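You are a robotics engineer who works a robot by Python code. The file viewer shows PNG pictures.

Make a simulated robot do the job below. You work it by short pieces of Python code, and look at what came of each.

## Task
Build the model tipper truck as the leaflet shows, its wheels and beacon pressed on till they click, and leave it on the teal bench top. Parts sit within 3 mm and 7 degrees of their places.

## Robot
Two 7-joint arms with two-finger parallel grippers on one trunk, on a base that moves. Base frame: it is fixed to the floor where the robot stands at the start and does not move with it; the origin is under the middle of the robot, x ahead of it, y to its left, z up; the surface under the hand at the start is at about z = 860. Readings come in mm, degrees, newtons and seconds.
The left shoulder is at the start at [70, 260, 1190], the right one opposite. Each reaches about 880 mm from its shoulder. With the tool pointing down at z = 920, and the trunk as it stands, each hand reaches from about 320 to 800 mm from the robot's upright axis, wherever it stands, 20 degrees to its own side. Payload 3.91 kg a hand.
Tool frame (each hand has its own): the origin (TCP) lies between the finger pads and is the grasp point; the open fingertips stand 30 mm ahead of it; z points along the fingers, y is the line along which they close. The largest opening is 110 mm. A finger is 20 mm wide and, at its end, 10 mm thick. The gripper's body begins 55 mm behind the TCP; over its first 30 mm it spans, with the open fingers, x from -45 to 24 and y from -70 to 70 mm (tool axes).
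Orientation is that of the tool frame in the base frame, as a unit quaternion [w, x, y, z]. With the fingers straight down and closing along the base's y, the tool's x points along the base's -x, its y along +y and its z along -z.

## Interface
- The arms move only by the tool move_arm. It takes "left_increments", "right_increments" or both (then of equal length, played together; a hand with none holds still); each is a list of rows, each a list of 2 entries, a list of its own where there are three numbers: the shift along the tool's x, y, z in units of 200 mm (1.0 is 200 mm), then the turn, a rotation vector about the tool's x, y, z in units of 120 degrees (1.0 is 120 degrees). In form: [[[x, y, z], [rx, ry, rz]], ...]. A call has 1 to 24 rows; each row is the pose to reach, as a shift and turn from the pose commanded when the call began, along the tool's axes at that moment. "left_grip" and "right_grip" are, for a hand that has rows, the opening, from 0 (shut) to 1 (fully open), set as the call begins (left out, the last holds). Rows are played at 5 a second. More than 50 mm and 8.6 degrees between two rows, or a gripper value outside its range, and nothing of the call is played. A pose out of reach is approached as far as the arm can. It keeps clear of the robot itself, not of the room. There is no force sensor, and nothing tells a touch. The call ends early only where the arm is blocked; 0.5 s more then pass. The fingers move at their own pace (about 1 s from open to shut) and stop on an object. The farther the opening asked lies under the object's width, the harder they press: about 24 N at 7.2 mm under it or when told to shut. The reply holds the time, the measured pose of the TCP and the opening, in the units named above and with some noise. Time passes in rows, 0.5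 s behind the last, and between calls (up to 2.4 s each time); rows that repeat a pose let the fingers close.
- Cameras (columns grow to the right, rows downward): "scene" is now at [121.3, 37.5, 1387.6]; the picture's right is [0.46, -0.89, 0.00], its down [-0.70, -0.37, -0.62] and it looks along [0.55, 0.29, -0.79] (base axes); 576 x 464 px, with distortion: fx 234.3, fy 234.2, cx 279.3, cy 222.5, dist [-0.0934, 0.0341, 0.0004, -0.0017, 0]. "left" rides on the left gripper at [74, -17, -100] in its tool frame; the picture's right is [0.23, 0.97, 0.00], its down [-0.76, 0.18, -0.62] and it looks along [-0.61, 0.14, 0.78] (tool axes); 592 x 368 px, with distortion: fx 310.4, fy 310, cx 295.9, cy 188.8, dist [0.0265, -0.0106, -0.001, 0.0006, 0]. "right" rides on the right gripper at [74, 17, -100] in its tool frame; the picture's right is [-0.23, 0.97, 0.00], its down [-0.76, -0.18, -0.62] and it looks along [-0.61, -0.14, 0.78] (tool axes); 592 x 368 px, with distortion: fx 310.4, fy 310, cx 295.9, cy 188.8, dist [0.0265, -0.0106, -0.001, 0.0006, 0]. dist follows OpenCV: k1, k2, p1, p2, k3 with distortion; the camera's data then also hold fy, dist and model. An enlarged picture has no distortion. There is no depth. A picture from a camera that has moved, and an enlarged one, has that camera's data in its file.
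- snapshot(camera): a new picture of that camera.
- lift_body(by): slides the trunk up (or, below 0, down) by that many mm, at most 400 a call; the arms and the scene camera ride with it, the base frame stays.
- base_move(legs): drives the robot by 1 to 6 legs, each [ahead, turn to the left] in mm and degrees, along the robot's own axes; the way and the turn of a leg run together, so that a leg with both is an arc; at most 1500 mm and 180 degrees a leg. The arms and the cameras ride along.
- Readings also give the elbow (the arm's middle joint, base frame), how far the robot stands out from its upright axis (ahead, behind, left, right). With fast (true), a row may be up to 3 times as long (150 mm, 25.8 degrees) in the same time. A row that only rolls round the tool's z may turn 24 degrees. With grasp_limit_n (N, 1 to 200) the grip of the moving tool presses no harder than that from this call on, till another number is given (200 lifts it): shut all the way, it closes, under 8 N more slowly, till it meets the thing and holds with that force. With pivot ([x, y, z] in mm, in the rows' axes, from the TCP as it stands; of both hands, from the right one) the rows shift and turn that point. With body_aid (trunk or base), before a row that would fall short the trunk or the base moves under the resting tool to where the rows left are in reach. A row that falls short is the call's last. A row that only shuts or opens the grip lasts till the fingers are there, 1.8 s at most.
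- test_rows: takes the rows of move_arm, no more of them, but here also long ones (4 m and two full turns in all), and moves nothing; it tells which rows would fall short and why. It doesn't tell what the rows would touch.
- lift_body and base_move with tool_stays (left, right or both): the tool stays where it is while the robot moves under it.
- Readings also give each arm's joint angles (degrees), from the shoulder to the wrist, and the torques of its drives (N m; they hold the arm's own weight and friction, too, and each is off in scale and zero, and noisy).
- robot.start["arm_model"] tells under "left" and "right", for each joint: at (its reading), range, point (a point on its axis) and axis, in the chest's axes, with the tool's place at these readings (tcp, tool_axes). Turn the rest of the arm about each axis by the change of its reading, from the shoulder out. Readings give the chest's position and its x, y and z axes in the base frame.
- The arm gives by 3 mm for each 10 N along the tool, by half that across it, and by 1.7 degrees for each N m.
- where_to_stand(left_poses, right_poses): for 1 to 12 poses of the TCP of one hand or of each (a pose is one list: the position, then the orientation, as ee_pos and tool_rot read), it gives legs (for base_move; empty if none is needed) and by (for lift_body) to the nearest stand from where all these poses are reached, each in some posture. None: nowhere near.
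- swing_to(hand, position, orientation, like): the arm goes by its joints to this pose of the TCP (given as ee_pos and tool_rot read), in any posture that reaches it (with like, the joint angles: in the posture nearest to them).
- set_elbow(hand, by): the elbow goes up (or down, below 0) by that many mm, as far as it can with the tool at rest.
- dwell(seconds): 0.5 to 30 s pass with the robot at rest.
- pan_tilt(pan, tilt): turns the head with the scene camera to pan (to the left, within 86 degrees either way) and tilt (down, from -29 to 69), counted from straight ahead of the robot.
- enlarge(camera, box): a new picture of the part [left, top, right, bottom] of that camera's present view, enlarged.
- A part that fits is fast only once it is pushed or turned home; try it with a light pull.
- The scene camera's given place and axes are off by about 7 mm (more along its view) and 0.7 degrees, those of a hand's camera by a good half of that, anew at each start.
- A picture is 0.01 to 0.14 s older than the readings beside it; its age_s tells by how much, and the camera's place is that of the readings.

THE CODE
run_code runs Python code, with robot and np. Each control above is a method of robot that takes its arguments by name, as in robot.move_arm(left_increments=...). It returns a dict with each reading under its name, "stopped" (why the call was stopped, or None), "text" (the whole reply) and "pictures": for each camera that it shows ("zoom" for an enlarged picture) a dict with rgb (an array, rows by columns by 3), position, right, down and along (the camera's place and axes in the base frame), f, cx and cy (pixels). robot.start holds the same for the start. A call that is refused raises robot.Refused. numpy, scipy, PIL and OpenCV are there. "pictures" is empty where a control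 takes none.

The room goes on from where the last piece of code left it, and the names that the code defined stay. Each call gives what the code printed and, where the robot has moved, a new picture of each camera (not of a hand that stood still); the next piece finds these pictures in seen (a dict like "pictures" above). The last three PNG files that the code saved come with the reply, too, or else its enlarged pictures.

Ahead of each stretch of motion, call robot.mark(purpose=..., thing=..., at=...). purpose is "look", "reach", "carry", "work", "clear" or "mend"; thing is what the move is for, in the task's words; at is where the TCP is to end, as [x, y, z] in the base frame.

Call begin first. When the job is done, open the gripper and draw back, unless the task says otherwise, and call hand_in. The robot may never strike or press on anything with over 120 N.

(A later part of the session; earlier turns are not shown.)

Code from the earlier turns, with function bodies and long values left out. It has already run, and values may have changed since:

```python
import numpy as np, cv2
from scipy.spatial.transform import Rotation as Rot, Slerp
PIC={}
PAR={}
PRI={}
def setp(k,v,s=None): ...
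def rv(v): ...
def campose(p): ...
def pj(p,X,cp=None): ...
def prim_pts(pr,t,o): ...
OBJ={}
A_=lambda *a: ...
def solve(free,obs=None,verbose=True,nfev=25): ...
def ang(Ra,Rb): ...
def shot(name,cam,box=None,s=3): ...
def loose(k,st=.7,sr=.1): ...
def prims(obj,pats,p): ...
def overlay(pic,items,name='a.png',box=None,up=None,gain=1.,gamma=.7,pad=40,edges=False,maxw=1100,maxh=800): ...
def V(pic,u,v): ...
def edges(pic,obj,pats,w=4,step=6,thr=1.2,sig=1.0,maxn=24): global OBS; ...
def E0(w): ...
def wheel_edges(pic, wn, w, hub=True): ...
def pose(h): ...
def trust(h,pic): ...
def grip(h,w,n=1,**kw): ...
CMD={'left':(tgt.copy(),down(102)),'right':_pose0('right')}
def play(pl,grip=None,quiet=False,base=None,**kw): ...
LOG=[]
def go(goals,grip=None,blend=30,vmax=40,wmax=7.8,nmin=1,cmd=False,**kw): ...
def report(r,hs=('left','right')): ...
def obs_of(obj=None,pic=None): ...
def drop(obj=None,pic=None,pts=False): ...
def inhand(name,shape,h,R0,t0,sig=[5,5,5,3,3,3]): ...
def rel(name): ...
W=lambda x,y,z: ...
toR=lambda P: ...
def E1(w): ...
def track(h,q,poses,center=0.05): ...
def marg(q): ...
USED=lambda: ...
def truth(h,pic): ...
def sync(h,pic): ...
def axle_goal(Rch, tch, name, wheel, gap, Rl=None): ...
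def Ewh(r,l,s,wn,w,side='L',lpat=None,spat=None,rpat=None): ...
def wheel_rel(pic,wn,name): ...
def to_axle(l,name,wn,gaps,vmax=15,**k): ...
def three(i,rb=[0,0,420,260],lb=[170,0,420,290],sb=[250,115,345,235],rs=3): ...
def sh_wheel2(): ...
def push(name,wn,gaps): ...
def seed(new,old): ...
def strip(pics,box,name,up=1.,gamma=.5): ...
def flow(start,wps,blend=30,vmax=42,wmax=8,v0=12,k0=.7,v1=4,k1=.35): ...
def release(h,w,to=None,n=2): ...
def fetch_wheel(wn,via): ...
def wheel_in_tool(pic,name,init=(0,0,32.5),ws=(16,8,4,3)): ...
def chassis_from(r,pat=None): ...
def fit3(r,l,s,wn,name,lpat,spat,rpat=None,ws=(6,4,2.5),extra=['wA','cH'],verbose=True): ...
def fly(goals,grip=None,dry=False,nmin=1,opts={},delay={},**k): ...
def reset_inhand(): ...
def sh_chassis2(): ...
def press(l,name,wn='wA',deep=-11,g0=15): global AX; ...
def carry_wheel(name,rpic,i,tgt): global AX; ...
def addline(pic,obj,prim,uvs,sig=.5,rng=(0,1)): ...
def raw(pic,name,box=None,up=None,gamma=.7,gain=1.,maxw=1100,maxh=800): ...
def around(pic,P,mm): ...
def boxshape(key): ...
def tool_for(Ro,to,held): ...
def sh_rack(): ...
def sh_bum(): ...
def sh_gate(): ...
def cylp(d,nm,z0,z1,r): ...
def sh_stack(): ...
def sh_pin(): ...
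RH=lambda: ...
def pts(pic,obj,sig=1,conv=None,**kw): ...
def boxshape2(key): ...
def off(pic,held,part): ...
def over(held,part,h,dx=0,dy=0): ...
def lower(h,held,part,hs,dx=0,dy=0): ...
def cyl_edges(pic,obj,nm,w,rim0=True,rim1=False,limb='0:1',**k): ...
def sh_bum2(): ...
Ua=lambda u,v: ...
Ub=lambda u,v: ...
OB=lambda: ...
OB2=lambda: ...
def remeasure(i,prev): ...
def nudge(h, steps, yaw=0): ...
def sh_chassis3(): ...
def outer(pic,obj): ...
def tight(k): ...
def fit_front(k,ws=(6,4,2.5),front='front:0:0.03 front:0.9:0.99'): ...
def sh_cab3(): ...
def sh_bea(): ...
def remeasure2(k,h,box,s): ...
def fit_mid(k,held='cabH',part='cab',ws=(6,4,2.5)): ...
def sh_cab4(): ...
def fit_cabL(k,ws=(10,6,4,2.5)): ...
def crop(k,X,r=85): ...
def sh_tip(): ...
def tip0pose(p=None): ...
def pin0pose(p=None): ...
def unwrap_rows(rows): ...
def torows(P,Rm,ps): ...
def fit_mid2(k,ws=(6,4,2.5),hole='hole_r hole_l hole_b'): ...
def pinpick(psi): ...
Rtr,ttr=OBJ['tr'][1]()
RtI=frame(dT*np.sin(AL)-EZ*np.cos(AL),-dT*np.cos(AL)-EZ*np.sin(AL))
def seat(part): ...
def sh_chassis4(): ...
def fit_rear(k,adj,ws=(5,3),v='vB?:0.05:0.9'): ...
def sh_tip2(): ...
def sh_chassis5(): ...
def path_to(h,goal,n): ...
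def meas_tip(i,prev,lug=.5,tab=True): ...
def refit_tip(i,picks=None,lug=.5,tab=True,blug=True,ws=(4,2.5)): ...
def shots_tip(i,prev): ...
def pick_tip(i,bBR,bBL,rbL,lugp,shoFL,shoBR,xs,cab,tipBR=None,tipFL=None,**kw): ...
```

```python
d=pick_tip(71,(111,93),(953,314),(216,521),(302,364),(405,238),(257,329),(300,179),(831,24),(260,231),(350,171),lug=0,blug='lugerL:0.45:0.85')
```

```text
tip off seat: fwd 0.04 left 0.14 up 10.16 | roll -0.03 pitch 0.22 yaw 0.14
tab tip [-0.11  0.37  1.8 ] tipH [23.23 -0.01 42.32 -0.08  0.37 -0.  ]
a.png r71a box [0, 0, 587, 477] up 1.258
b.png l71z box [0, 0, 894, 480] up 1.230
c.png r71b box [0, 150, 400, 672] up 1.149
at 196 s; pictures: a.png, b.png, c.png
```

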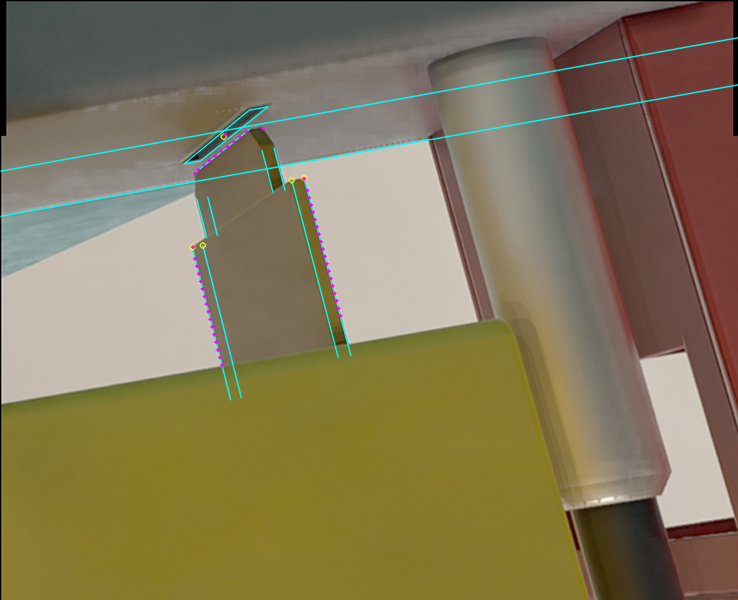

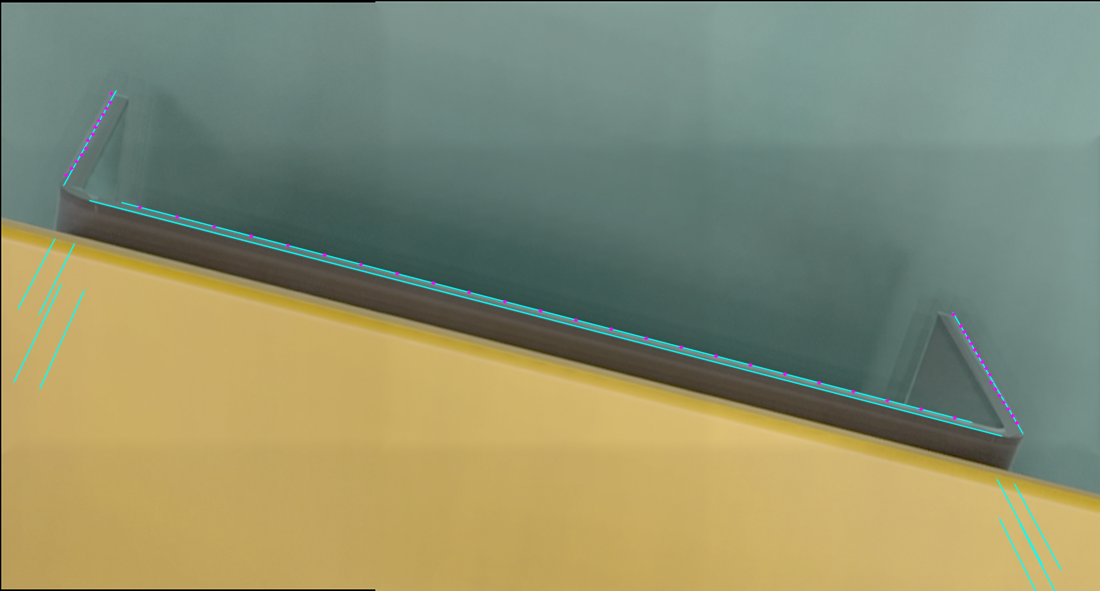

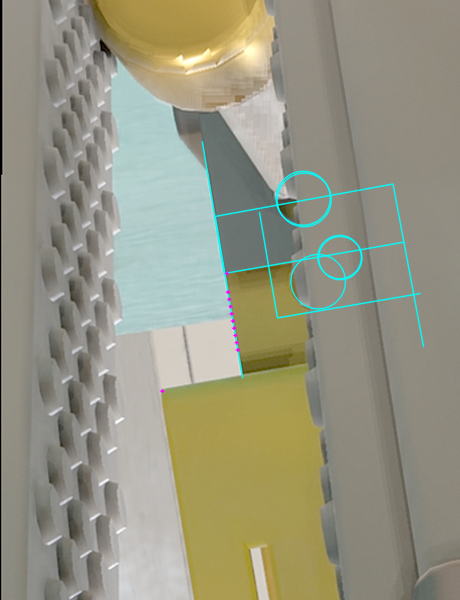

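```python
nudge('left',[(0,-0.05,-0.9),(0.05,-0.1,-1.8),(0.05,-0.1,-2.7),(0.05,-0.1,-3.6)])
shots_tip(72,71)
```

```text
left [600.1 347.5 963.3] z [0.0, 0.0, -1.0] psi 28.5 w 83.2 q [107, -7, -117, 66, -69, 27, 0] el [405, 491, 1279]
  miss left [ 0.89  0.74 -0.66] [ 0.06 -0.26  0.24] tq [24.35, 1.87, 5.62, -3.61, 0.06, 0.11, -0.07]
a.png r72a box [0, 0, 587, 477] up 1.677
b.png l72z box [0, 0, 894, 480] up 1.230
c.png r72b box [0, 150, 400, 672] up 1.533
at 197 s; pictures: scene, left, a.png, b.png, c.png
```

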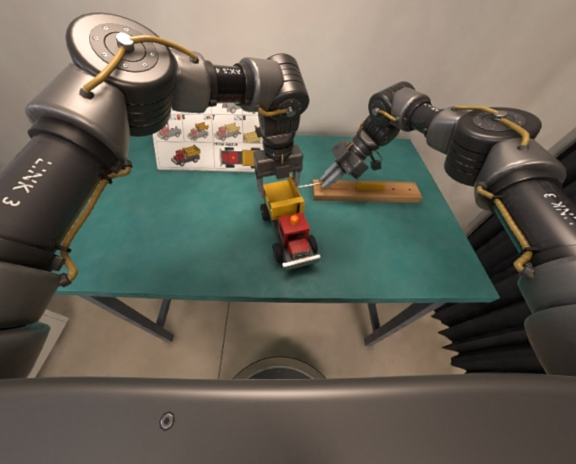

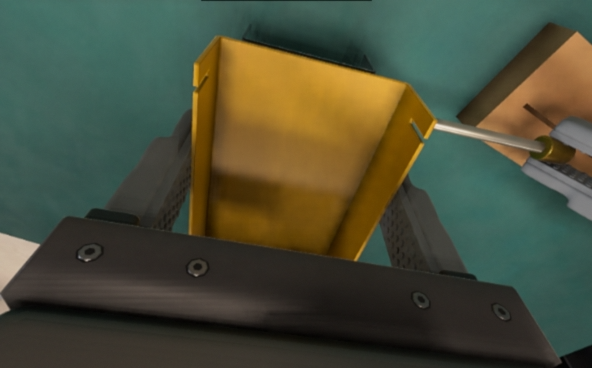

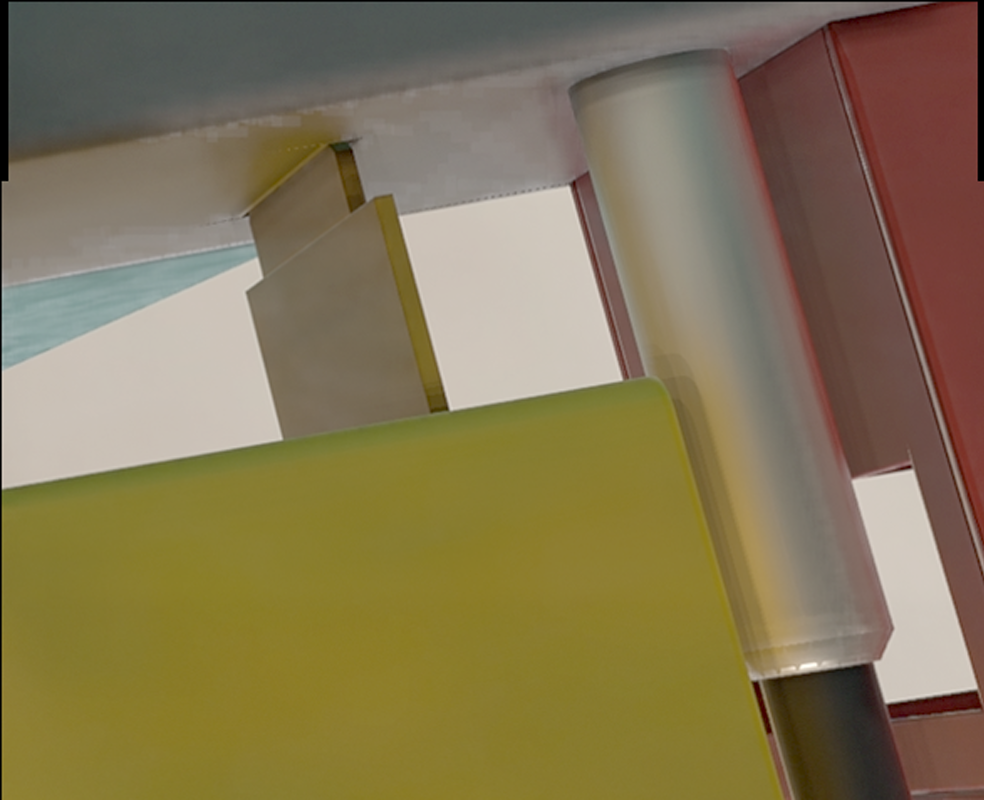

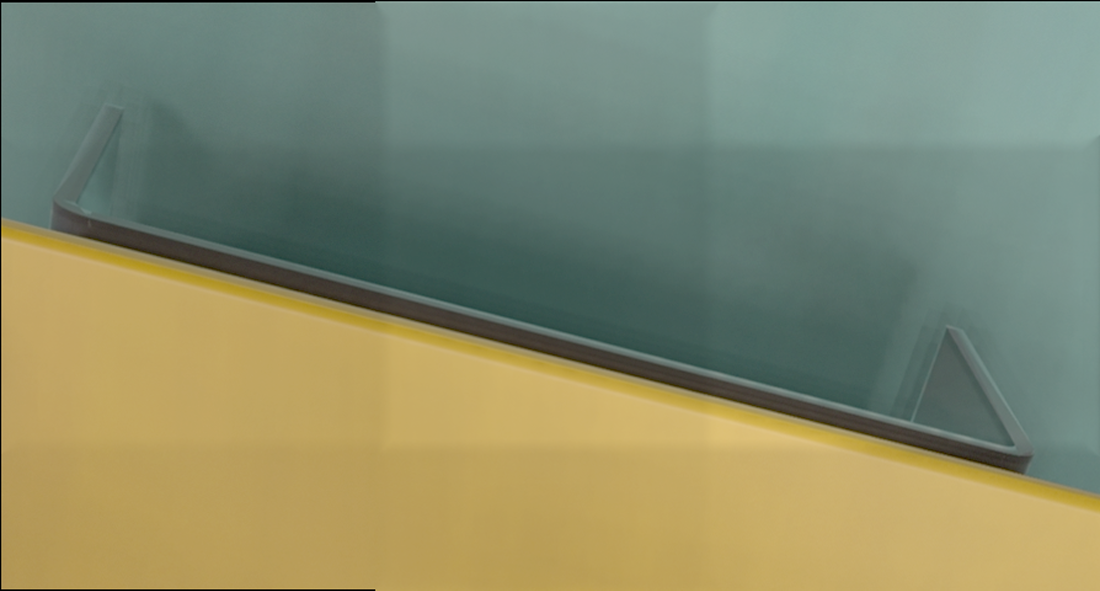

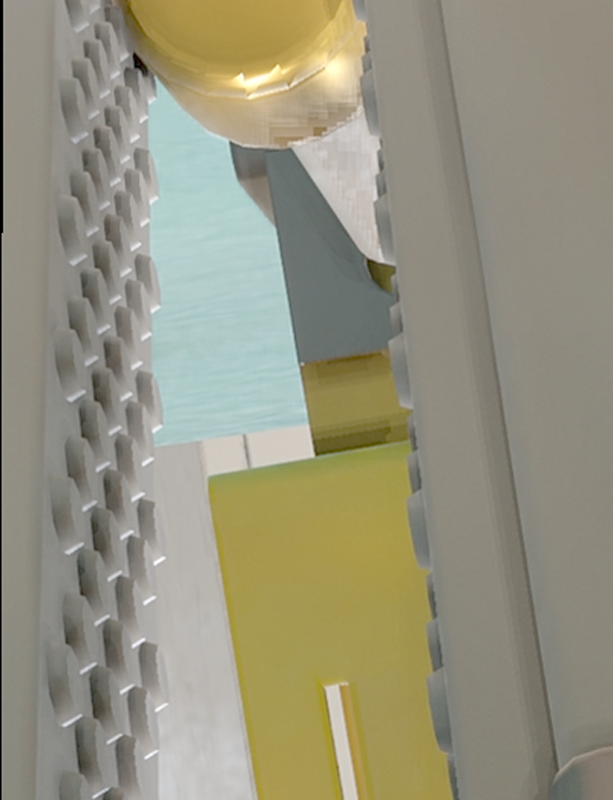

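```python
nudge('left',[(0,0,-1.2),(0,0,-2.6),(0,0,-4),(0,0,-5.2),(0,0,-6.1),(0,0,-6.7)])
shots_tip(73,72)
```

```text
left [600.2 347.7 958.9] z [-0.003, -0.005, -1.0] psi 28.6 w 83.2 q [106, -7, -118, 66, -69, 26, 0] el [407, 491, 1279]
  miss left [0.99 0.94 1.64] [-0.21 -0.09  0.35] tq [23.61, 2.13, 5.31, -3.17, -0.05, 0.03, -0.03]
a.png r73a box [0, 0, 587, 477] up 1.677
b.png l73z box [0, 0, 894, 480] up 1.230
c.png r73b box [0, 150, 400, 672] up 1.533
at 199 s; pictures: scene, left, a.png, b.png, c.png
```

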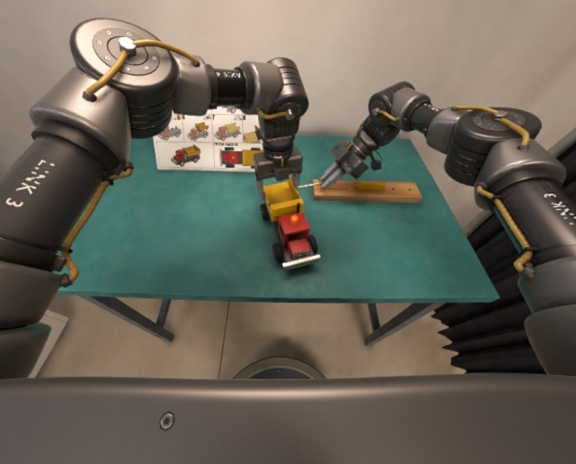

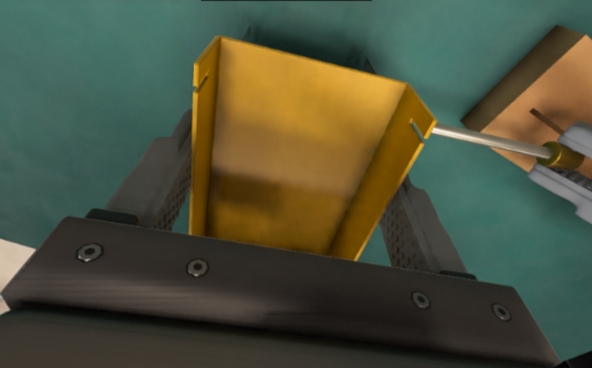

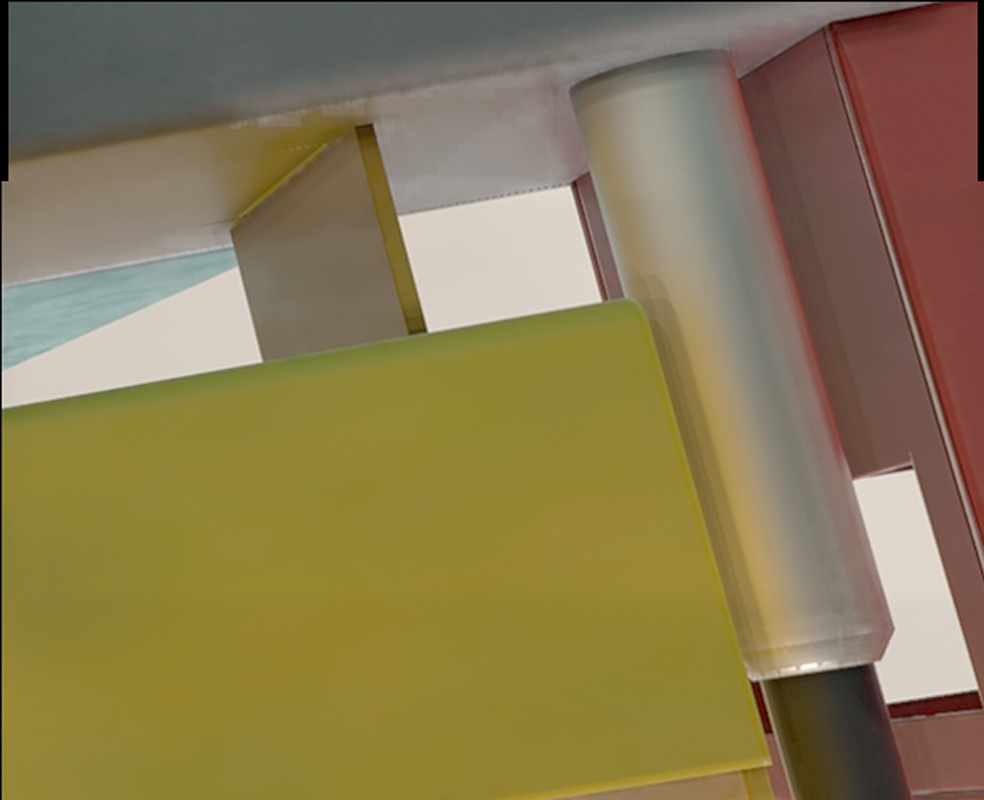

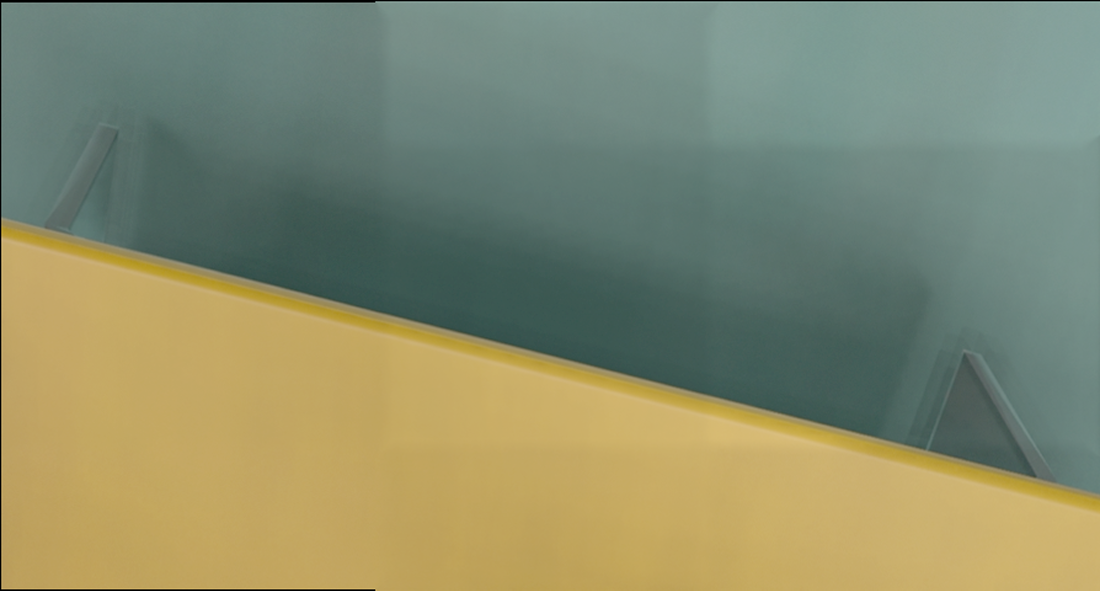

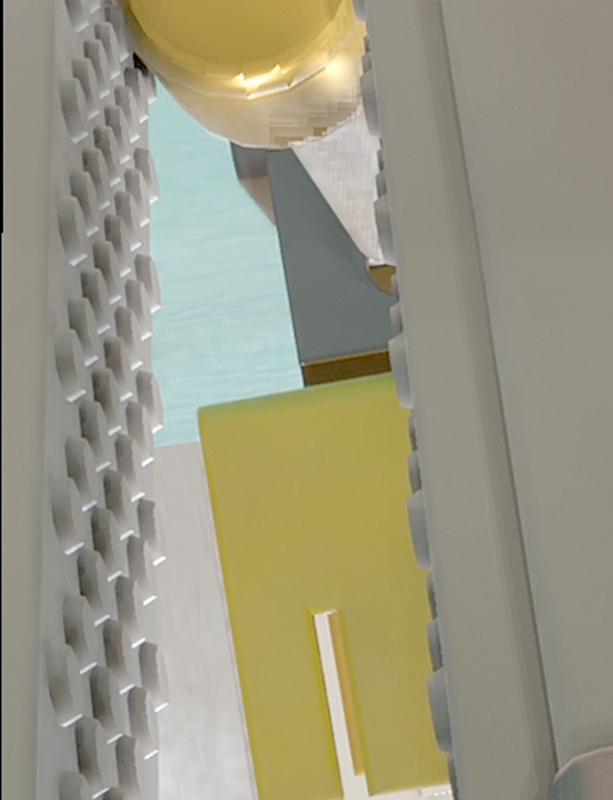

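```python
i=73
PRI['adj_r73a']=(PRI['adj_r73a'][0],A_(1.5,1.5,1,.3,.3,.3)); PRI['adj_l73']=(PRI['adj_l73'][0],A_(3,3,3,.3,.3,.3)); drop('tr cabS','r73a r73b')
pts('l73z','tr',.7,bBR=(100,123),bBL=(979,353)); pts('r73b','tipH',.7,rbL=(198,411)); pts('r73b','tr',.7,lugpBL=(302,364)); pts('r73a','tipH',.7,shoFL=(372,125),shoBR=(231,232),ftL=(770,764)); pts('r73a','cabS',.7,bBL=(831,24))
S='l73 l73z r73a r73b'; F=['adj_l73','tipH','adj_r73a']
for w in (3,2.5):
    edges('l73','tipH','topR:0:0.55 topL:0:0.5 rear vrL vrR',3); solve(F,obs_of(pic=S),False)
    edges('l73z','tr','vB?:0.25:0.9',w); edges('r73a','tipH','legBR:0.05:0.6 legFL:0.05:0.8',w); edges('r73b','tr','lugboL:0.3:0.95 lugtoL:0:0.25',w); edges('r73a','tr',outer('r73a','tr')['R']+':0.3:0.45',w); solve(F,obs_of(pic=S),False)
off('l73','tipH','tip')
shot('l73p','left',[420,100,592,190],6); PIC['l73p']['adj']='adj_l73'; PIC['l73p']['with_right']='r73a'; PIC['l73']['with_right']='r73a'
shot('s73','scene',[245,160,345,245],6); loose('s73',2,.2); PIC['s73']['with_left']='l73'; PIC['s73']['with_right']='r73a'
PAR['adj_s73'][:]=PAR['adj_s67']
overlay('l73p',{'pinH':'*'},'a.png',box=[0,0,*PIC['l73p']['rgb'].shape[1::-1]])
overlay('s73',{'pinH':'*','tipH':'top? lip* vf? front','cabS':'top?'},'b.png',box=[0,0,615,515])
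overlay('r73b',{'pinH':'*','tr':'lugco*','tipH':'holecL'},'c.png',box=[50,20,330,420])
```

```text
tip off seat: fwd -0.11 left -0.33 up 0.04 | roll -0.00 pitch 0.06 yaw 0.14
a.png l73p box [0, 0, 1016, 536] up 1.083
b.png s73 box [0, 0, 615, 515] up 1.553
c.png r73b box [50, 20, 330, 420] up 2.000
at 199 s; pictures: a.png, b.png, c.png
```

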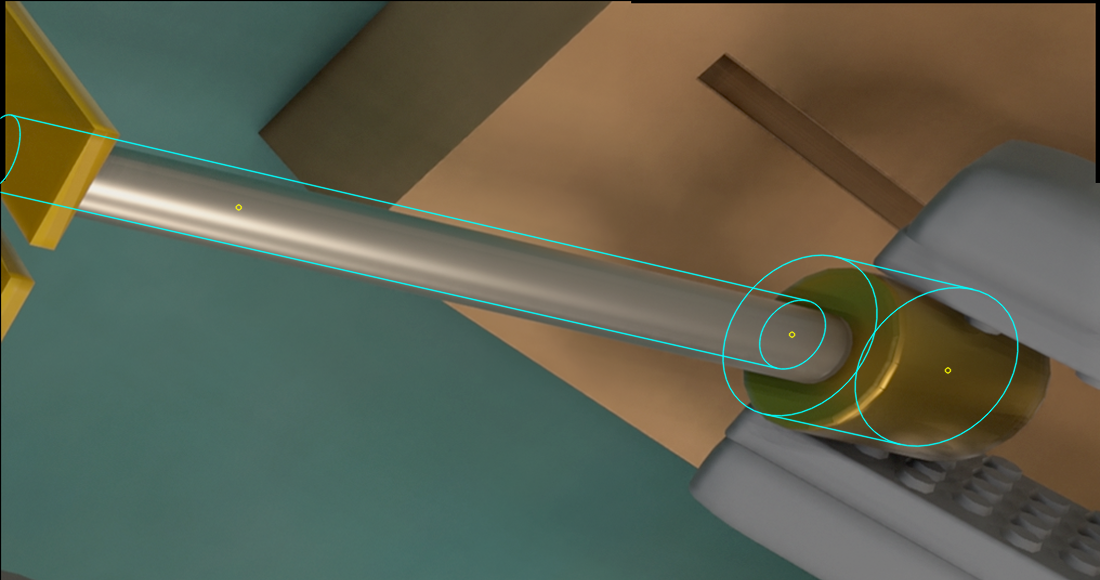

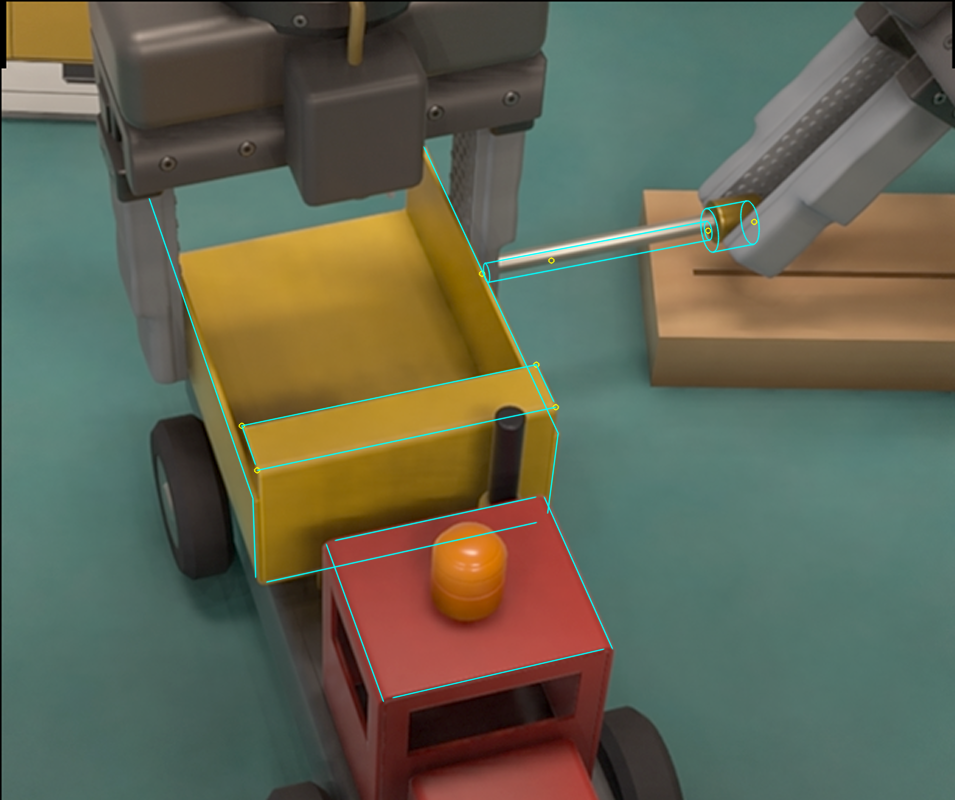

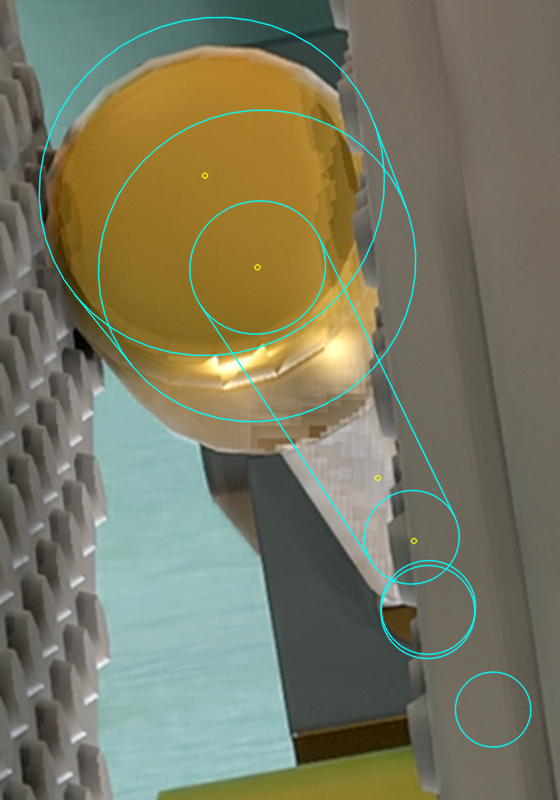

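```python
drop('pinH'); PRI['pinH']=(A_(-11.3,0,30.5,0,0,0),A_(3,.5,3,1.5,2,1.5)); PRI['pin']=(A_(7,16,3,76),A_(.05,.2,.03,3))
pts('r73b','pinH',2,top=(205,203)); pts('l73p','pinH',2,o=(818,348)); pts('s73','pinH',1,o=(714,220))
addline('r73b','pinH','shaft+',[V('r73b',290,458),V('r73b',370,578)],.5) if False else None
pts('s73','tipH',1,liprR=(244,426),liprL=(539,365),fbR=(261,583),rtL=(427,149)); pts('s73','cabS',1,tBR=(325,545),tBL=(545,497),tFL=(611,652),tFR=(383,703))
PRI['adj_s73']=(np.zeros(6),A_(3,3,3,.15,.15,.3))
S='l73 l73z l73p r73a r73b s73'; F=['adj_l73','tipH','adj_r73a','adj_s73','pinH']
solve(F,obs_of(pic=S),False)
def limb_side(pic,obj,nm,left=True):
    p=PIC[pic]; u={sd:pj(p,prim_pts(prims(obj,nm+sd,p)[(nm+sd,(0,1))],np.array([.5]),campose(p)[0]))[0,0] for sd in '+-'}; return nm+(min if left else max)(u,key=u.get)
def pin_rim(pic,nm,a0,a1):
    p=PIC[pic]; Rt,t=OBJ['pinH'][1](p); v=Rt.T@(campose(p)[0]-t); a=np.arctan2(v[1],v[0])/2/np.pi; return f'{nm}:{a+a0}:{a+a1}'
for w in (8,5,3):
    edges('l73p','pinH','shaft[+-]:0.15:0.88',w); edges('s73','pinH','shaft[+-]:0.12:0.9',w*.5)
    edges('r73b','pinH',limb_side('r73b','pinH','shaft')+':0.02:0.42 '+pin_rim('r73b','head0',-.12,.12)+' '+pin_rim('r73b','head1',.36,.64),w)
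    edges('s73','tipH','lipB topL:0:0.8 vfR',2); edges('s73','cabS','topB:0:0.35 topL',2)
    solve(F,obs_of(pic=S),w==3)
def pin_off(pic):
    Ro,to=OBJ['pinH'][1](PIC[pic]); Rs,ts=seat('tip'); o=Rs.T@(to-ts); dd=-Rs.T@Ro[:,2]; tip=o+dd*PAR['pin'][3]
    at=lambda y:o+dd*(y-o[1])/dd[1]
    print('head',o,'tip',tip,'dir deg: fwd %.2f up %.2f'%(np.degrees(dd[0]),np.degrees(dd[2])),'at y=34',at(34)[[0,2]],'at y=-32',at(-32)[[0,2]]); return o,dd
pin_off('r73b')
overlay('l73p',{'pinH':'*'},'a.png',box=[0,0,*PIC['l73p']['rgb'].shape[1::-1]],edges=True)
overlay('s73',{'pinH':'*','tipH':'top? lip* vf? front','cabS':'top?'},'b.png',box=[230,60,530,290],edges=True)
overlay('r73b',{'pinH':'*','tr':'lugco*','tipH':'holecL'},'c.png',box=[50,20,330,420],edges=True)
```

```text
adj_l73 [ 2.97  0.9   0.56 -0.07 -0.03 -0.21] +- [0.36 0.28 0.08 0.08 0.11 0.06]
tipH [23.18 -0.01 42.35 -0.08  0.27  0.  ] +- [0.03 0.03 0.05 0.04 0.06 0.03]
adj_r73a [-0.76 -1.85  0.83 -0.47  0.3   0.09] +- [0.37 0.35 0.2  0.07 0.08 0.04]
adj_s73 [-0.27  1.33 -3.59  0.08  0.01 -0.01] +- [1.09 0.81 1.25 0.08 0.11 0.1 ]
pinH [-11.2    0.14  28.84  -0.01  -0.11  -0.01] +- [0.14 0.04 0.19 1.15 0.08 0.96]
med px {'l73z': 0.84, 'r73b': 0.19, 'r73a': 0.12, 'l73': 0.14, 'l73p': 0.13, 's73': 0.43}
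head [  0.86 136.67   0.18] tip [ 1.02 60.67  1.16] dir deg: fwd 0.11 up 0.74 at y=34 [1.07 1.5 ] at y=-32 [1.2  2.36]
a.png l73p box [0, 0, 1016, 536] up 1.083
b.png s73 box [230, 60, 530, 290] up 3.478
c.png r73b box [50, 20, 330, 420] up 2.000
at 199 s; pictures: a.png, b.png, c.png
```

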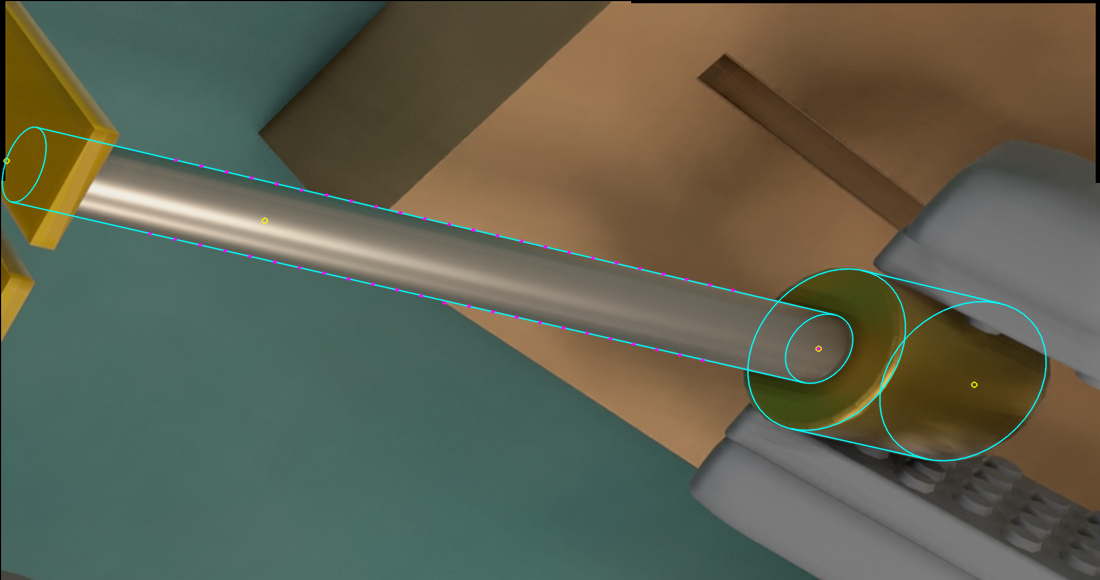

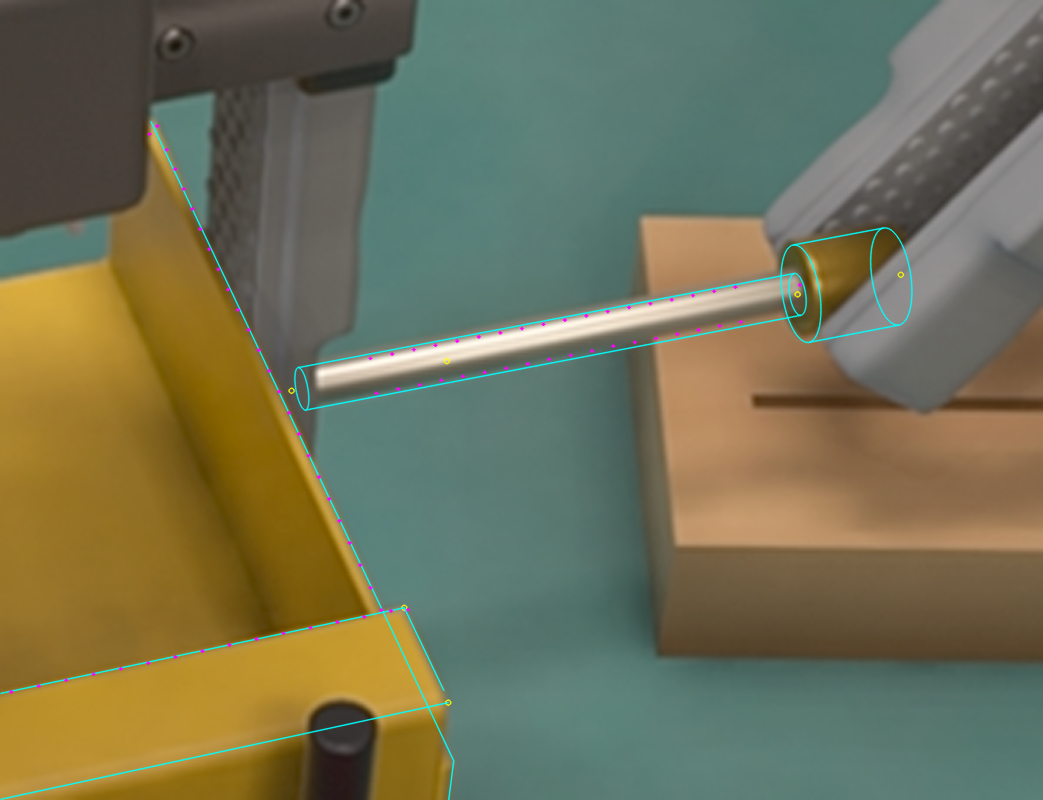

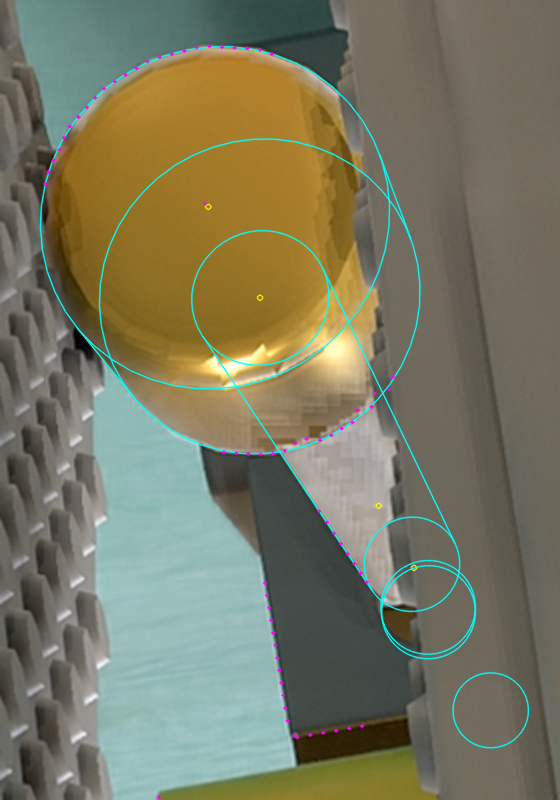

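```python
sync('left','l73'); sync('right','r73a')
PL,RL=CMD['left']
robot.mark(purpose='clear',thing='tipper body',at=[float(x) for x in PL+Rtr@A_(0,-25,85)])
release('left',102,to=(PL+A_(0,0,0.2),RL),n=1)
def pin_goal(y,x=0,z=0,pitch=0,yaw=0):
    # pin's head underside at (x,y,z) of the hinge frame, shaft along -y
    Rs,ts=seat('tip'); Rw,tw=rel('pinH'); dcur=RtI@(-Rw[:,2]); dw=Rs@A_(np.radians(yaw),-1,np.radians(pitch)); dw/=np.linalg.norm(dw)
    ax=np.cross(dcur,dw); Rt=Rot.from_rotvec(ax).as_matrix()@RtI; return ts+Rs@A_(x,y,z)-Rt@tw,Rt
g=pin_goal(113.5); print(g[0]-CMD['right'][0],ang(g[1],CMD['right'][1]))
robot.mark(purpose='carry',thing='hinge pin',at=[float(x) for x in pin_goal(34.6)[0]])
fly({'left':[(PL+A_(0,0,48),RL),(PL+Rtr@A_(0,-25,85),RL)],'right':[pin_goal(124),g]},opts={'left':dict(v0=8,k0=.5,blend=15),'right':dict(v0=3,k0=.3,v1=1.2,k1=.3,vmax=5,blend=5)})
def shots_pin(i):
    k=remeasure2(f'l{i}','left',[200,0,592,260],4); kr=remeasure2(f'r{i}','right',[150,60,592,262],4); kb=f'r{i}b'; shot(kb,'right',[280,150,345,262],6); PIC[kb]['adj']='adj_'+kr
    ks=f's{i}'; shot(ks,'scene',[245,160,345,245],6); loose(ks,2,.2); PAR['adj_'+ks][:]=PAR['adj_s73']; PRI['adj_'+ks]=(A_(0,0,0,.08,0,0),A_(4,4,4,.12,.12,.3))
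    for kk in (k,ks): PIC[kk]['with_right']=kr
    PRI['adj_'+k]=(np.zeros(6),A_(4,4,4,.2,.2,.4)); PRI['adj_'+kr]=(A_(0,0,0,-.3,.25,0),A_(4,4,4,.25,.25,.4))
setp('tipS',[0,0,0,0,0,0],[.3,.3,.15,.1,.1,.3]); OBJ['tipS']=('tip',lambda p=None:(seat('tip')[0]@rv(PAR['tipS'][3:]),seat('tip')[1]+seat('tip')[0]@PAR['tipS'][:3]))
shots_pin(74)
overlay('l74',{'pinH':'*','tipS':'top? rear vr? lip?'},'a.png')
overlay('r74',{'pinH':'*','tr':'lugco* botL axBL axFL vFL','tipS':'legFL legBR vrL vfL','cabS':'vBL vFL botL'},'b.png',gamma=.55,box=[0,0,*PIC['r74']['rgb'].shape[1::-1]],maxw=1400)
overlay('r74b',{'pinH':'*','tr':'lugco* lugboL lugtoL'},'c.png',box=[50,20,390,620],gamma=.55)
```

```text
l73 true-cmd [-0.77  0.9   0.43] [ 0.01 -0.05  0.44] true-ee [-1.75 -0.04 -1.21]
r73a true-cmd [-1.08  0.55 -0.82] [0.54 0.32 0.1 ] true-ee [-0.58 -1.39 -0.72]
left [600.4 347.6 958.5] z [-0.003, -0.005, -1.0] psi 28.6 w 102.0 q [106, -7, -118, 66, -69, 26, 0] el [406, 490, 1279]
  miss left [ 1.95 -0.06  0.61] [-0.23 -0.04 -0.09] tq [24.19, 2.58, 5.69, -2.63, 0.09, -0.07, 0.0]
[-10.39  20.93   0.17] 0.748678257432505
8 rows: every row is in reach
left [ 587.5  369.6 1042.7] z [-0.003, -0.005, -1.0] psi 28.6 w 102.0 q [117, -4, -118, 72, -70, 34, 0] el [382, 509, 1344]
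right [685.6 235.9 931.4] z [-0.294, 0.561, -0.774] psi -61.7 w 12.6 q [90, 16, -99, 48, -68, 43, 23] el [536, -15, 1180]
  miss left [ 0.93 -0.06  0.01] [-0.23 -0.04 -0.09] tq [22.98, 2.7, 5.06, -4.26, -0.03, 0.06, -0.04]
  miss right [-0.13  1.06  1.25] [-0.4  -0.54 -0.3 ] tq [26.04, 0.01, 10.03, -2.32, 0.38, 0.6, 0.13]
a.png l74 box [153, 4, 1248, 941] up 0.854
b.png r74 box [0, 0, 1746, 809] up 0.802
c.png r74b box [50, 20, 390, 620] up 1.333
at 202 s; pictures: scene, right, left, a.png, b.png, c.png
```

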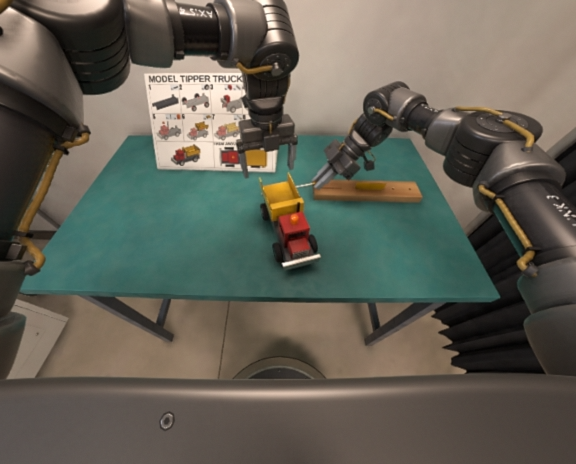

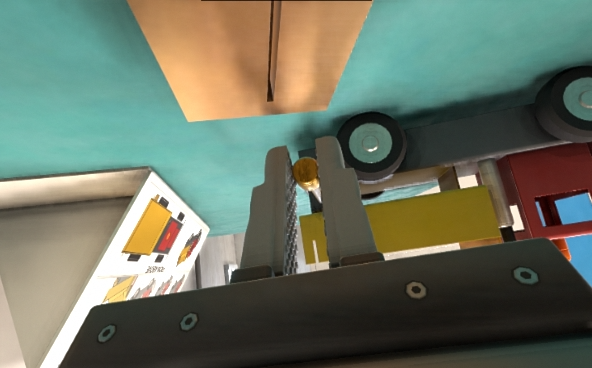

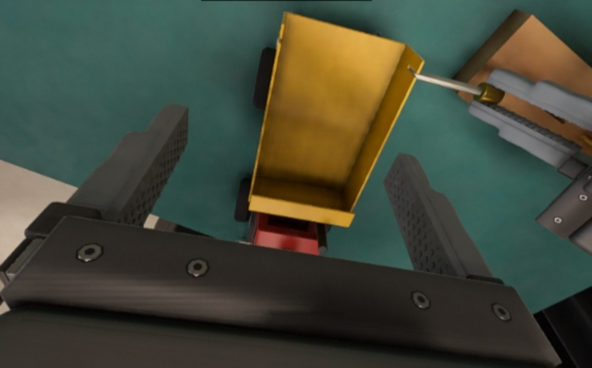

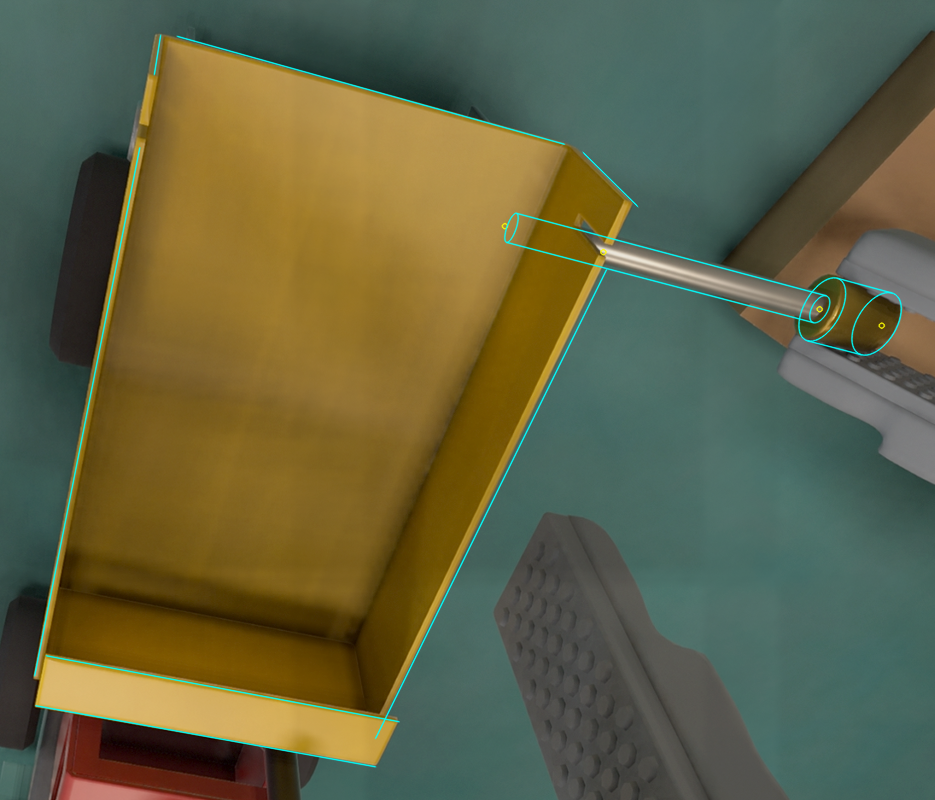

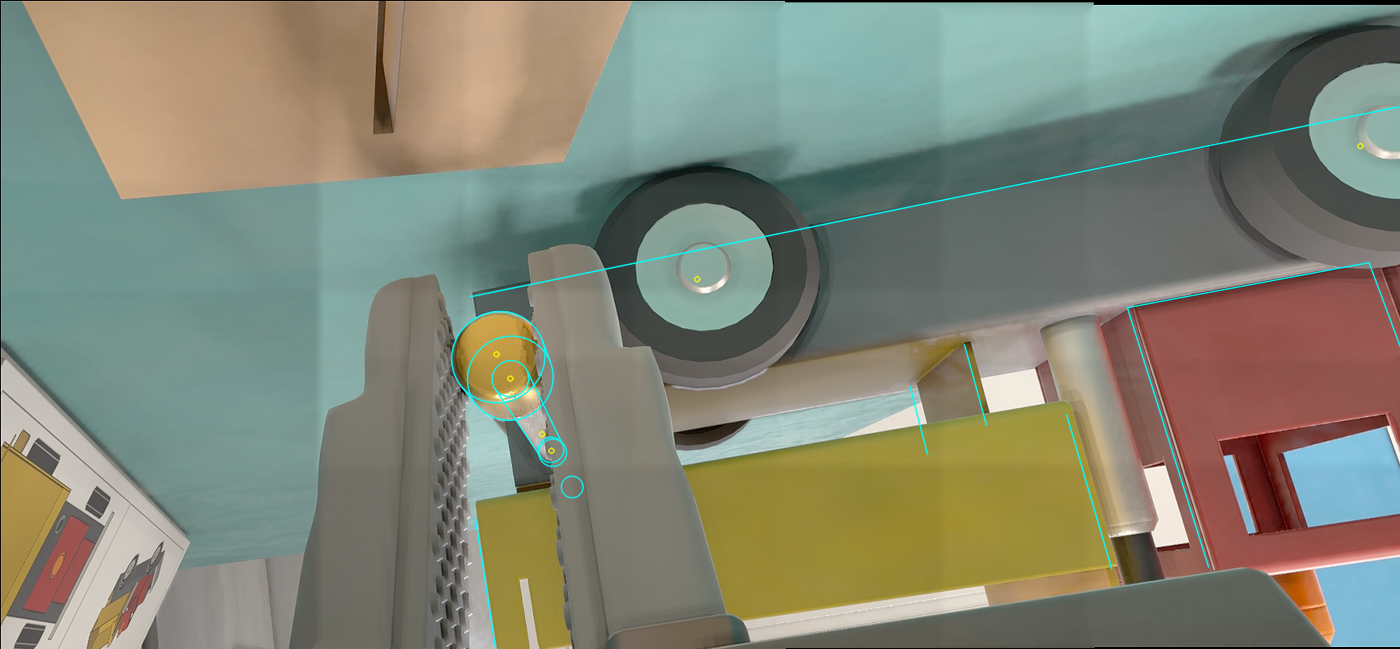

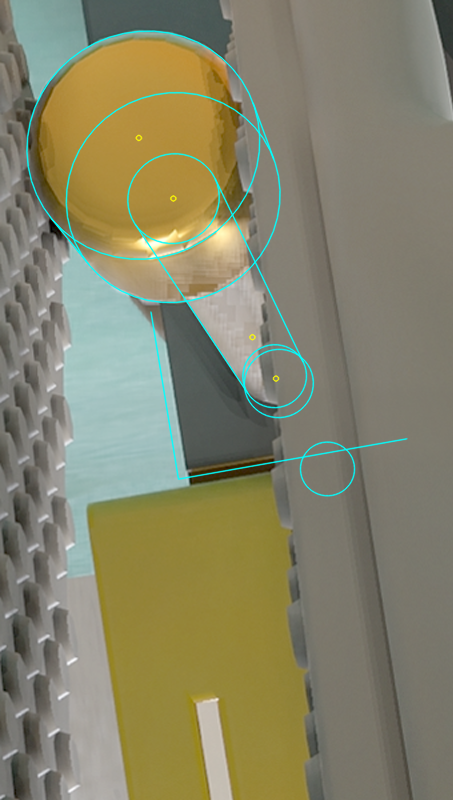

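```python
def fit_pin(i,picks,shaftL='0.35:0.88',shaftS='0.3:0.9',shaftR='0.02:0.42',ws=(5,3),rfin=True):
    kl,kr,kb,ks=f'l{i}',f'r{i}',f'r{i}b',f's{i}'; S=f'{kl} {kr} {kb} {ks}'; F=['adj_'+kl,'adj_'+kr,'adj_'+ks,'pinH','tipS']
    if picks:
        drop(pic=S)
        for pic,obj,sg,kw in picks: pts(pic,obj,sg,**kw)
        solve(F[:3],obs_of(pic=S),False)
    PRI['pinH']=(PAR['pinH'].copy(),A_(.1,.05,.1,.2,.3,.2))
    for w in ws:
        edges(kl,'tipS','topL:0:0.85 topR:0.35:0.85 rear vrL lipB lipe?',w)
        if shaftL: edges(kl,'pinH','shaft[+-]:'+shaftL,w)
        if shaftS: edges(ks,'pinH','shaft[+-]:'+shaftS,w*.5)
        edges(ks,'tipS','lipB topL:0:0.8 vfR',2.5); edges(ks,'cabS','topB:0:0.35 topL',2.5)
        edges(kb,'pinH',(limb_side(kb,'pinH','shaft')+':'+shaftR+' ' if shaftR else '')+pin_rim(kb,'head0',-.12,.12)+' '+pin_rim(kb,'head1',.36,.64),w)
        if rfin:
            edges(kb,'tr','lugboL:0.3:0.95 lugtoL:0:0.25',w); edges(kb,'tipS','vrL:0.05:0.7',w)
        edges(kr,'tr','botL:0.4:0.6',w); edges(kr,'tipS','legFL:0.05:0.7 legBR:0.05:0.4',w)
        solve(F,obs_of(pic=S),False)
    print({f:PAR[f] for f in F}); o=pin_off(kb)
    overlay(kl,{'pinH':'*','tipS':'top? rear vr? lip?'},'a.png',edges=True,maxh=650)
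    overlay(ks,{'pinH':'*','tipS':'top? lip* vf?','cabS':'top?'},'b.png',box=[100,60,530,400],edges=True,maxh=600)
    overlay(kb,{'pinH':'*','tr':'lugco* lugboL lugtoL','tipS':'vrL'},'c.png',box=[50,20,390,620],gamma=.55,edges=True)
    return o
PIC['s74']['_v']=([0,0,615,515],1.553)
SP=[('s74','tipS',1,dict(liprR=(244,426),liprL=(539,365),fbR=(261,583),rtL=(427,149))),('s74','cabS',1,dict(tBR=(325,545),tBL=(545,497),tFL=(611,652),tFR=(383,703)))]
raw('s74','d.png',box=[0,0,615,515],gamma=.6)
o=fit_pin(74,[('r74','tr',1,dict(bBL=(473,293))),('r74','cabS',1.5,dict(bBL=(1133,307))),('r74','tipS',1.5,dict(shoFL=(970,341),ftL=(1115,566))),
 ('r74b','tr',.7,dict(lugpBL=(187,472))),('r74b','tipS',1.5,dict(slotL=(206,698))),
 ('l74','tipS',1.2,dict(rtL=(632,203),rbR=(157,35),liprR=(46,656),liprL=(398,719),lipfR=(37,706),lipfL=(375,766))),('l74','pinH',2,dict(o=(818,310)))]+[(a,b,3,d) for a,b,c,d in SP])
```

```text
d.png s74 box [0, 0, 615, 515] up 1.553
{'adj_l74': array([ 2.49,  2.07,  0.72,  0.1 , -0.12, -0.05]), 'adj_r74': array([ 0.39, -1.04,  0.06, -0.42, -0.07, -0.14]), 'adj_s74': array([-1.1 ,  0.44, -0.16,  0.28,  0.  , -0.18]), 'pinH': array([-11.19,   0.14,  28.83,  -0.01,  -0.06,  -0.  ]), 'tipS': array([-0.19, -0.31, -0.06,  0.03, -0.02,  0.08])}
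head [ -0.15 112.84   0.42] tip [-0.96 36.84  0.21] dir deg: fwd -0.61 up -0.16 at y=34 [-0.99  0.2 ] at y=-32 [-1.69  0.01]
a.png l74 box [151, 4, 1244, 940] up 0.694
b.png s74 box [100, 60, 530, 400] up 1.765
c.png r74b box [50, 20, 390, 620] up 1.333
at 202 s; pictures: a.png, b.png, c.png
```

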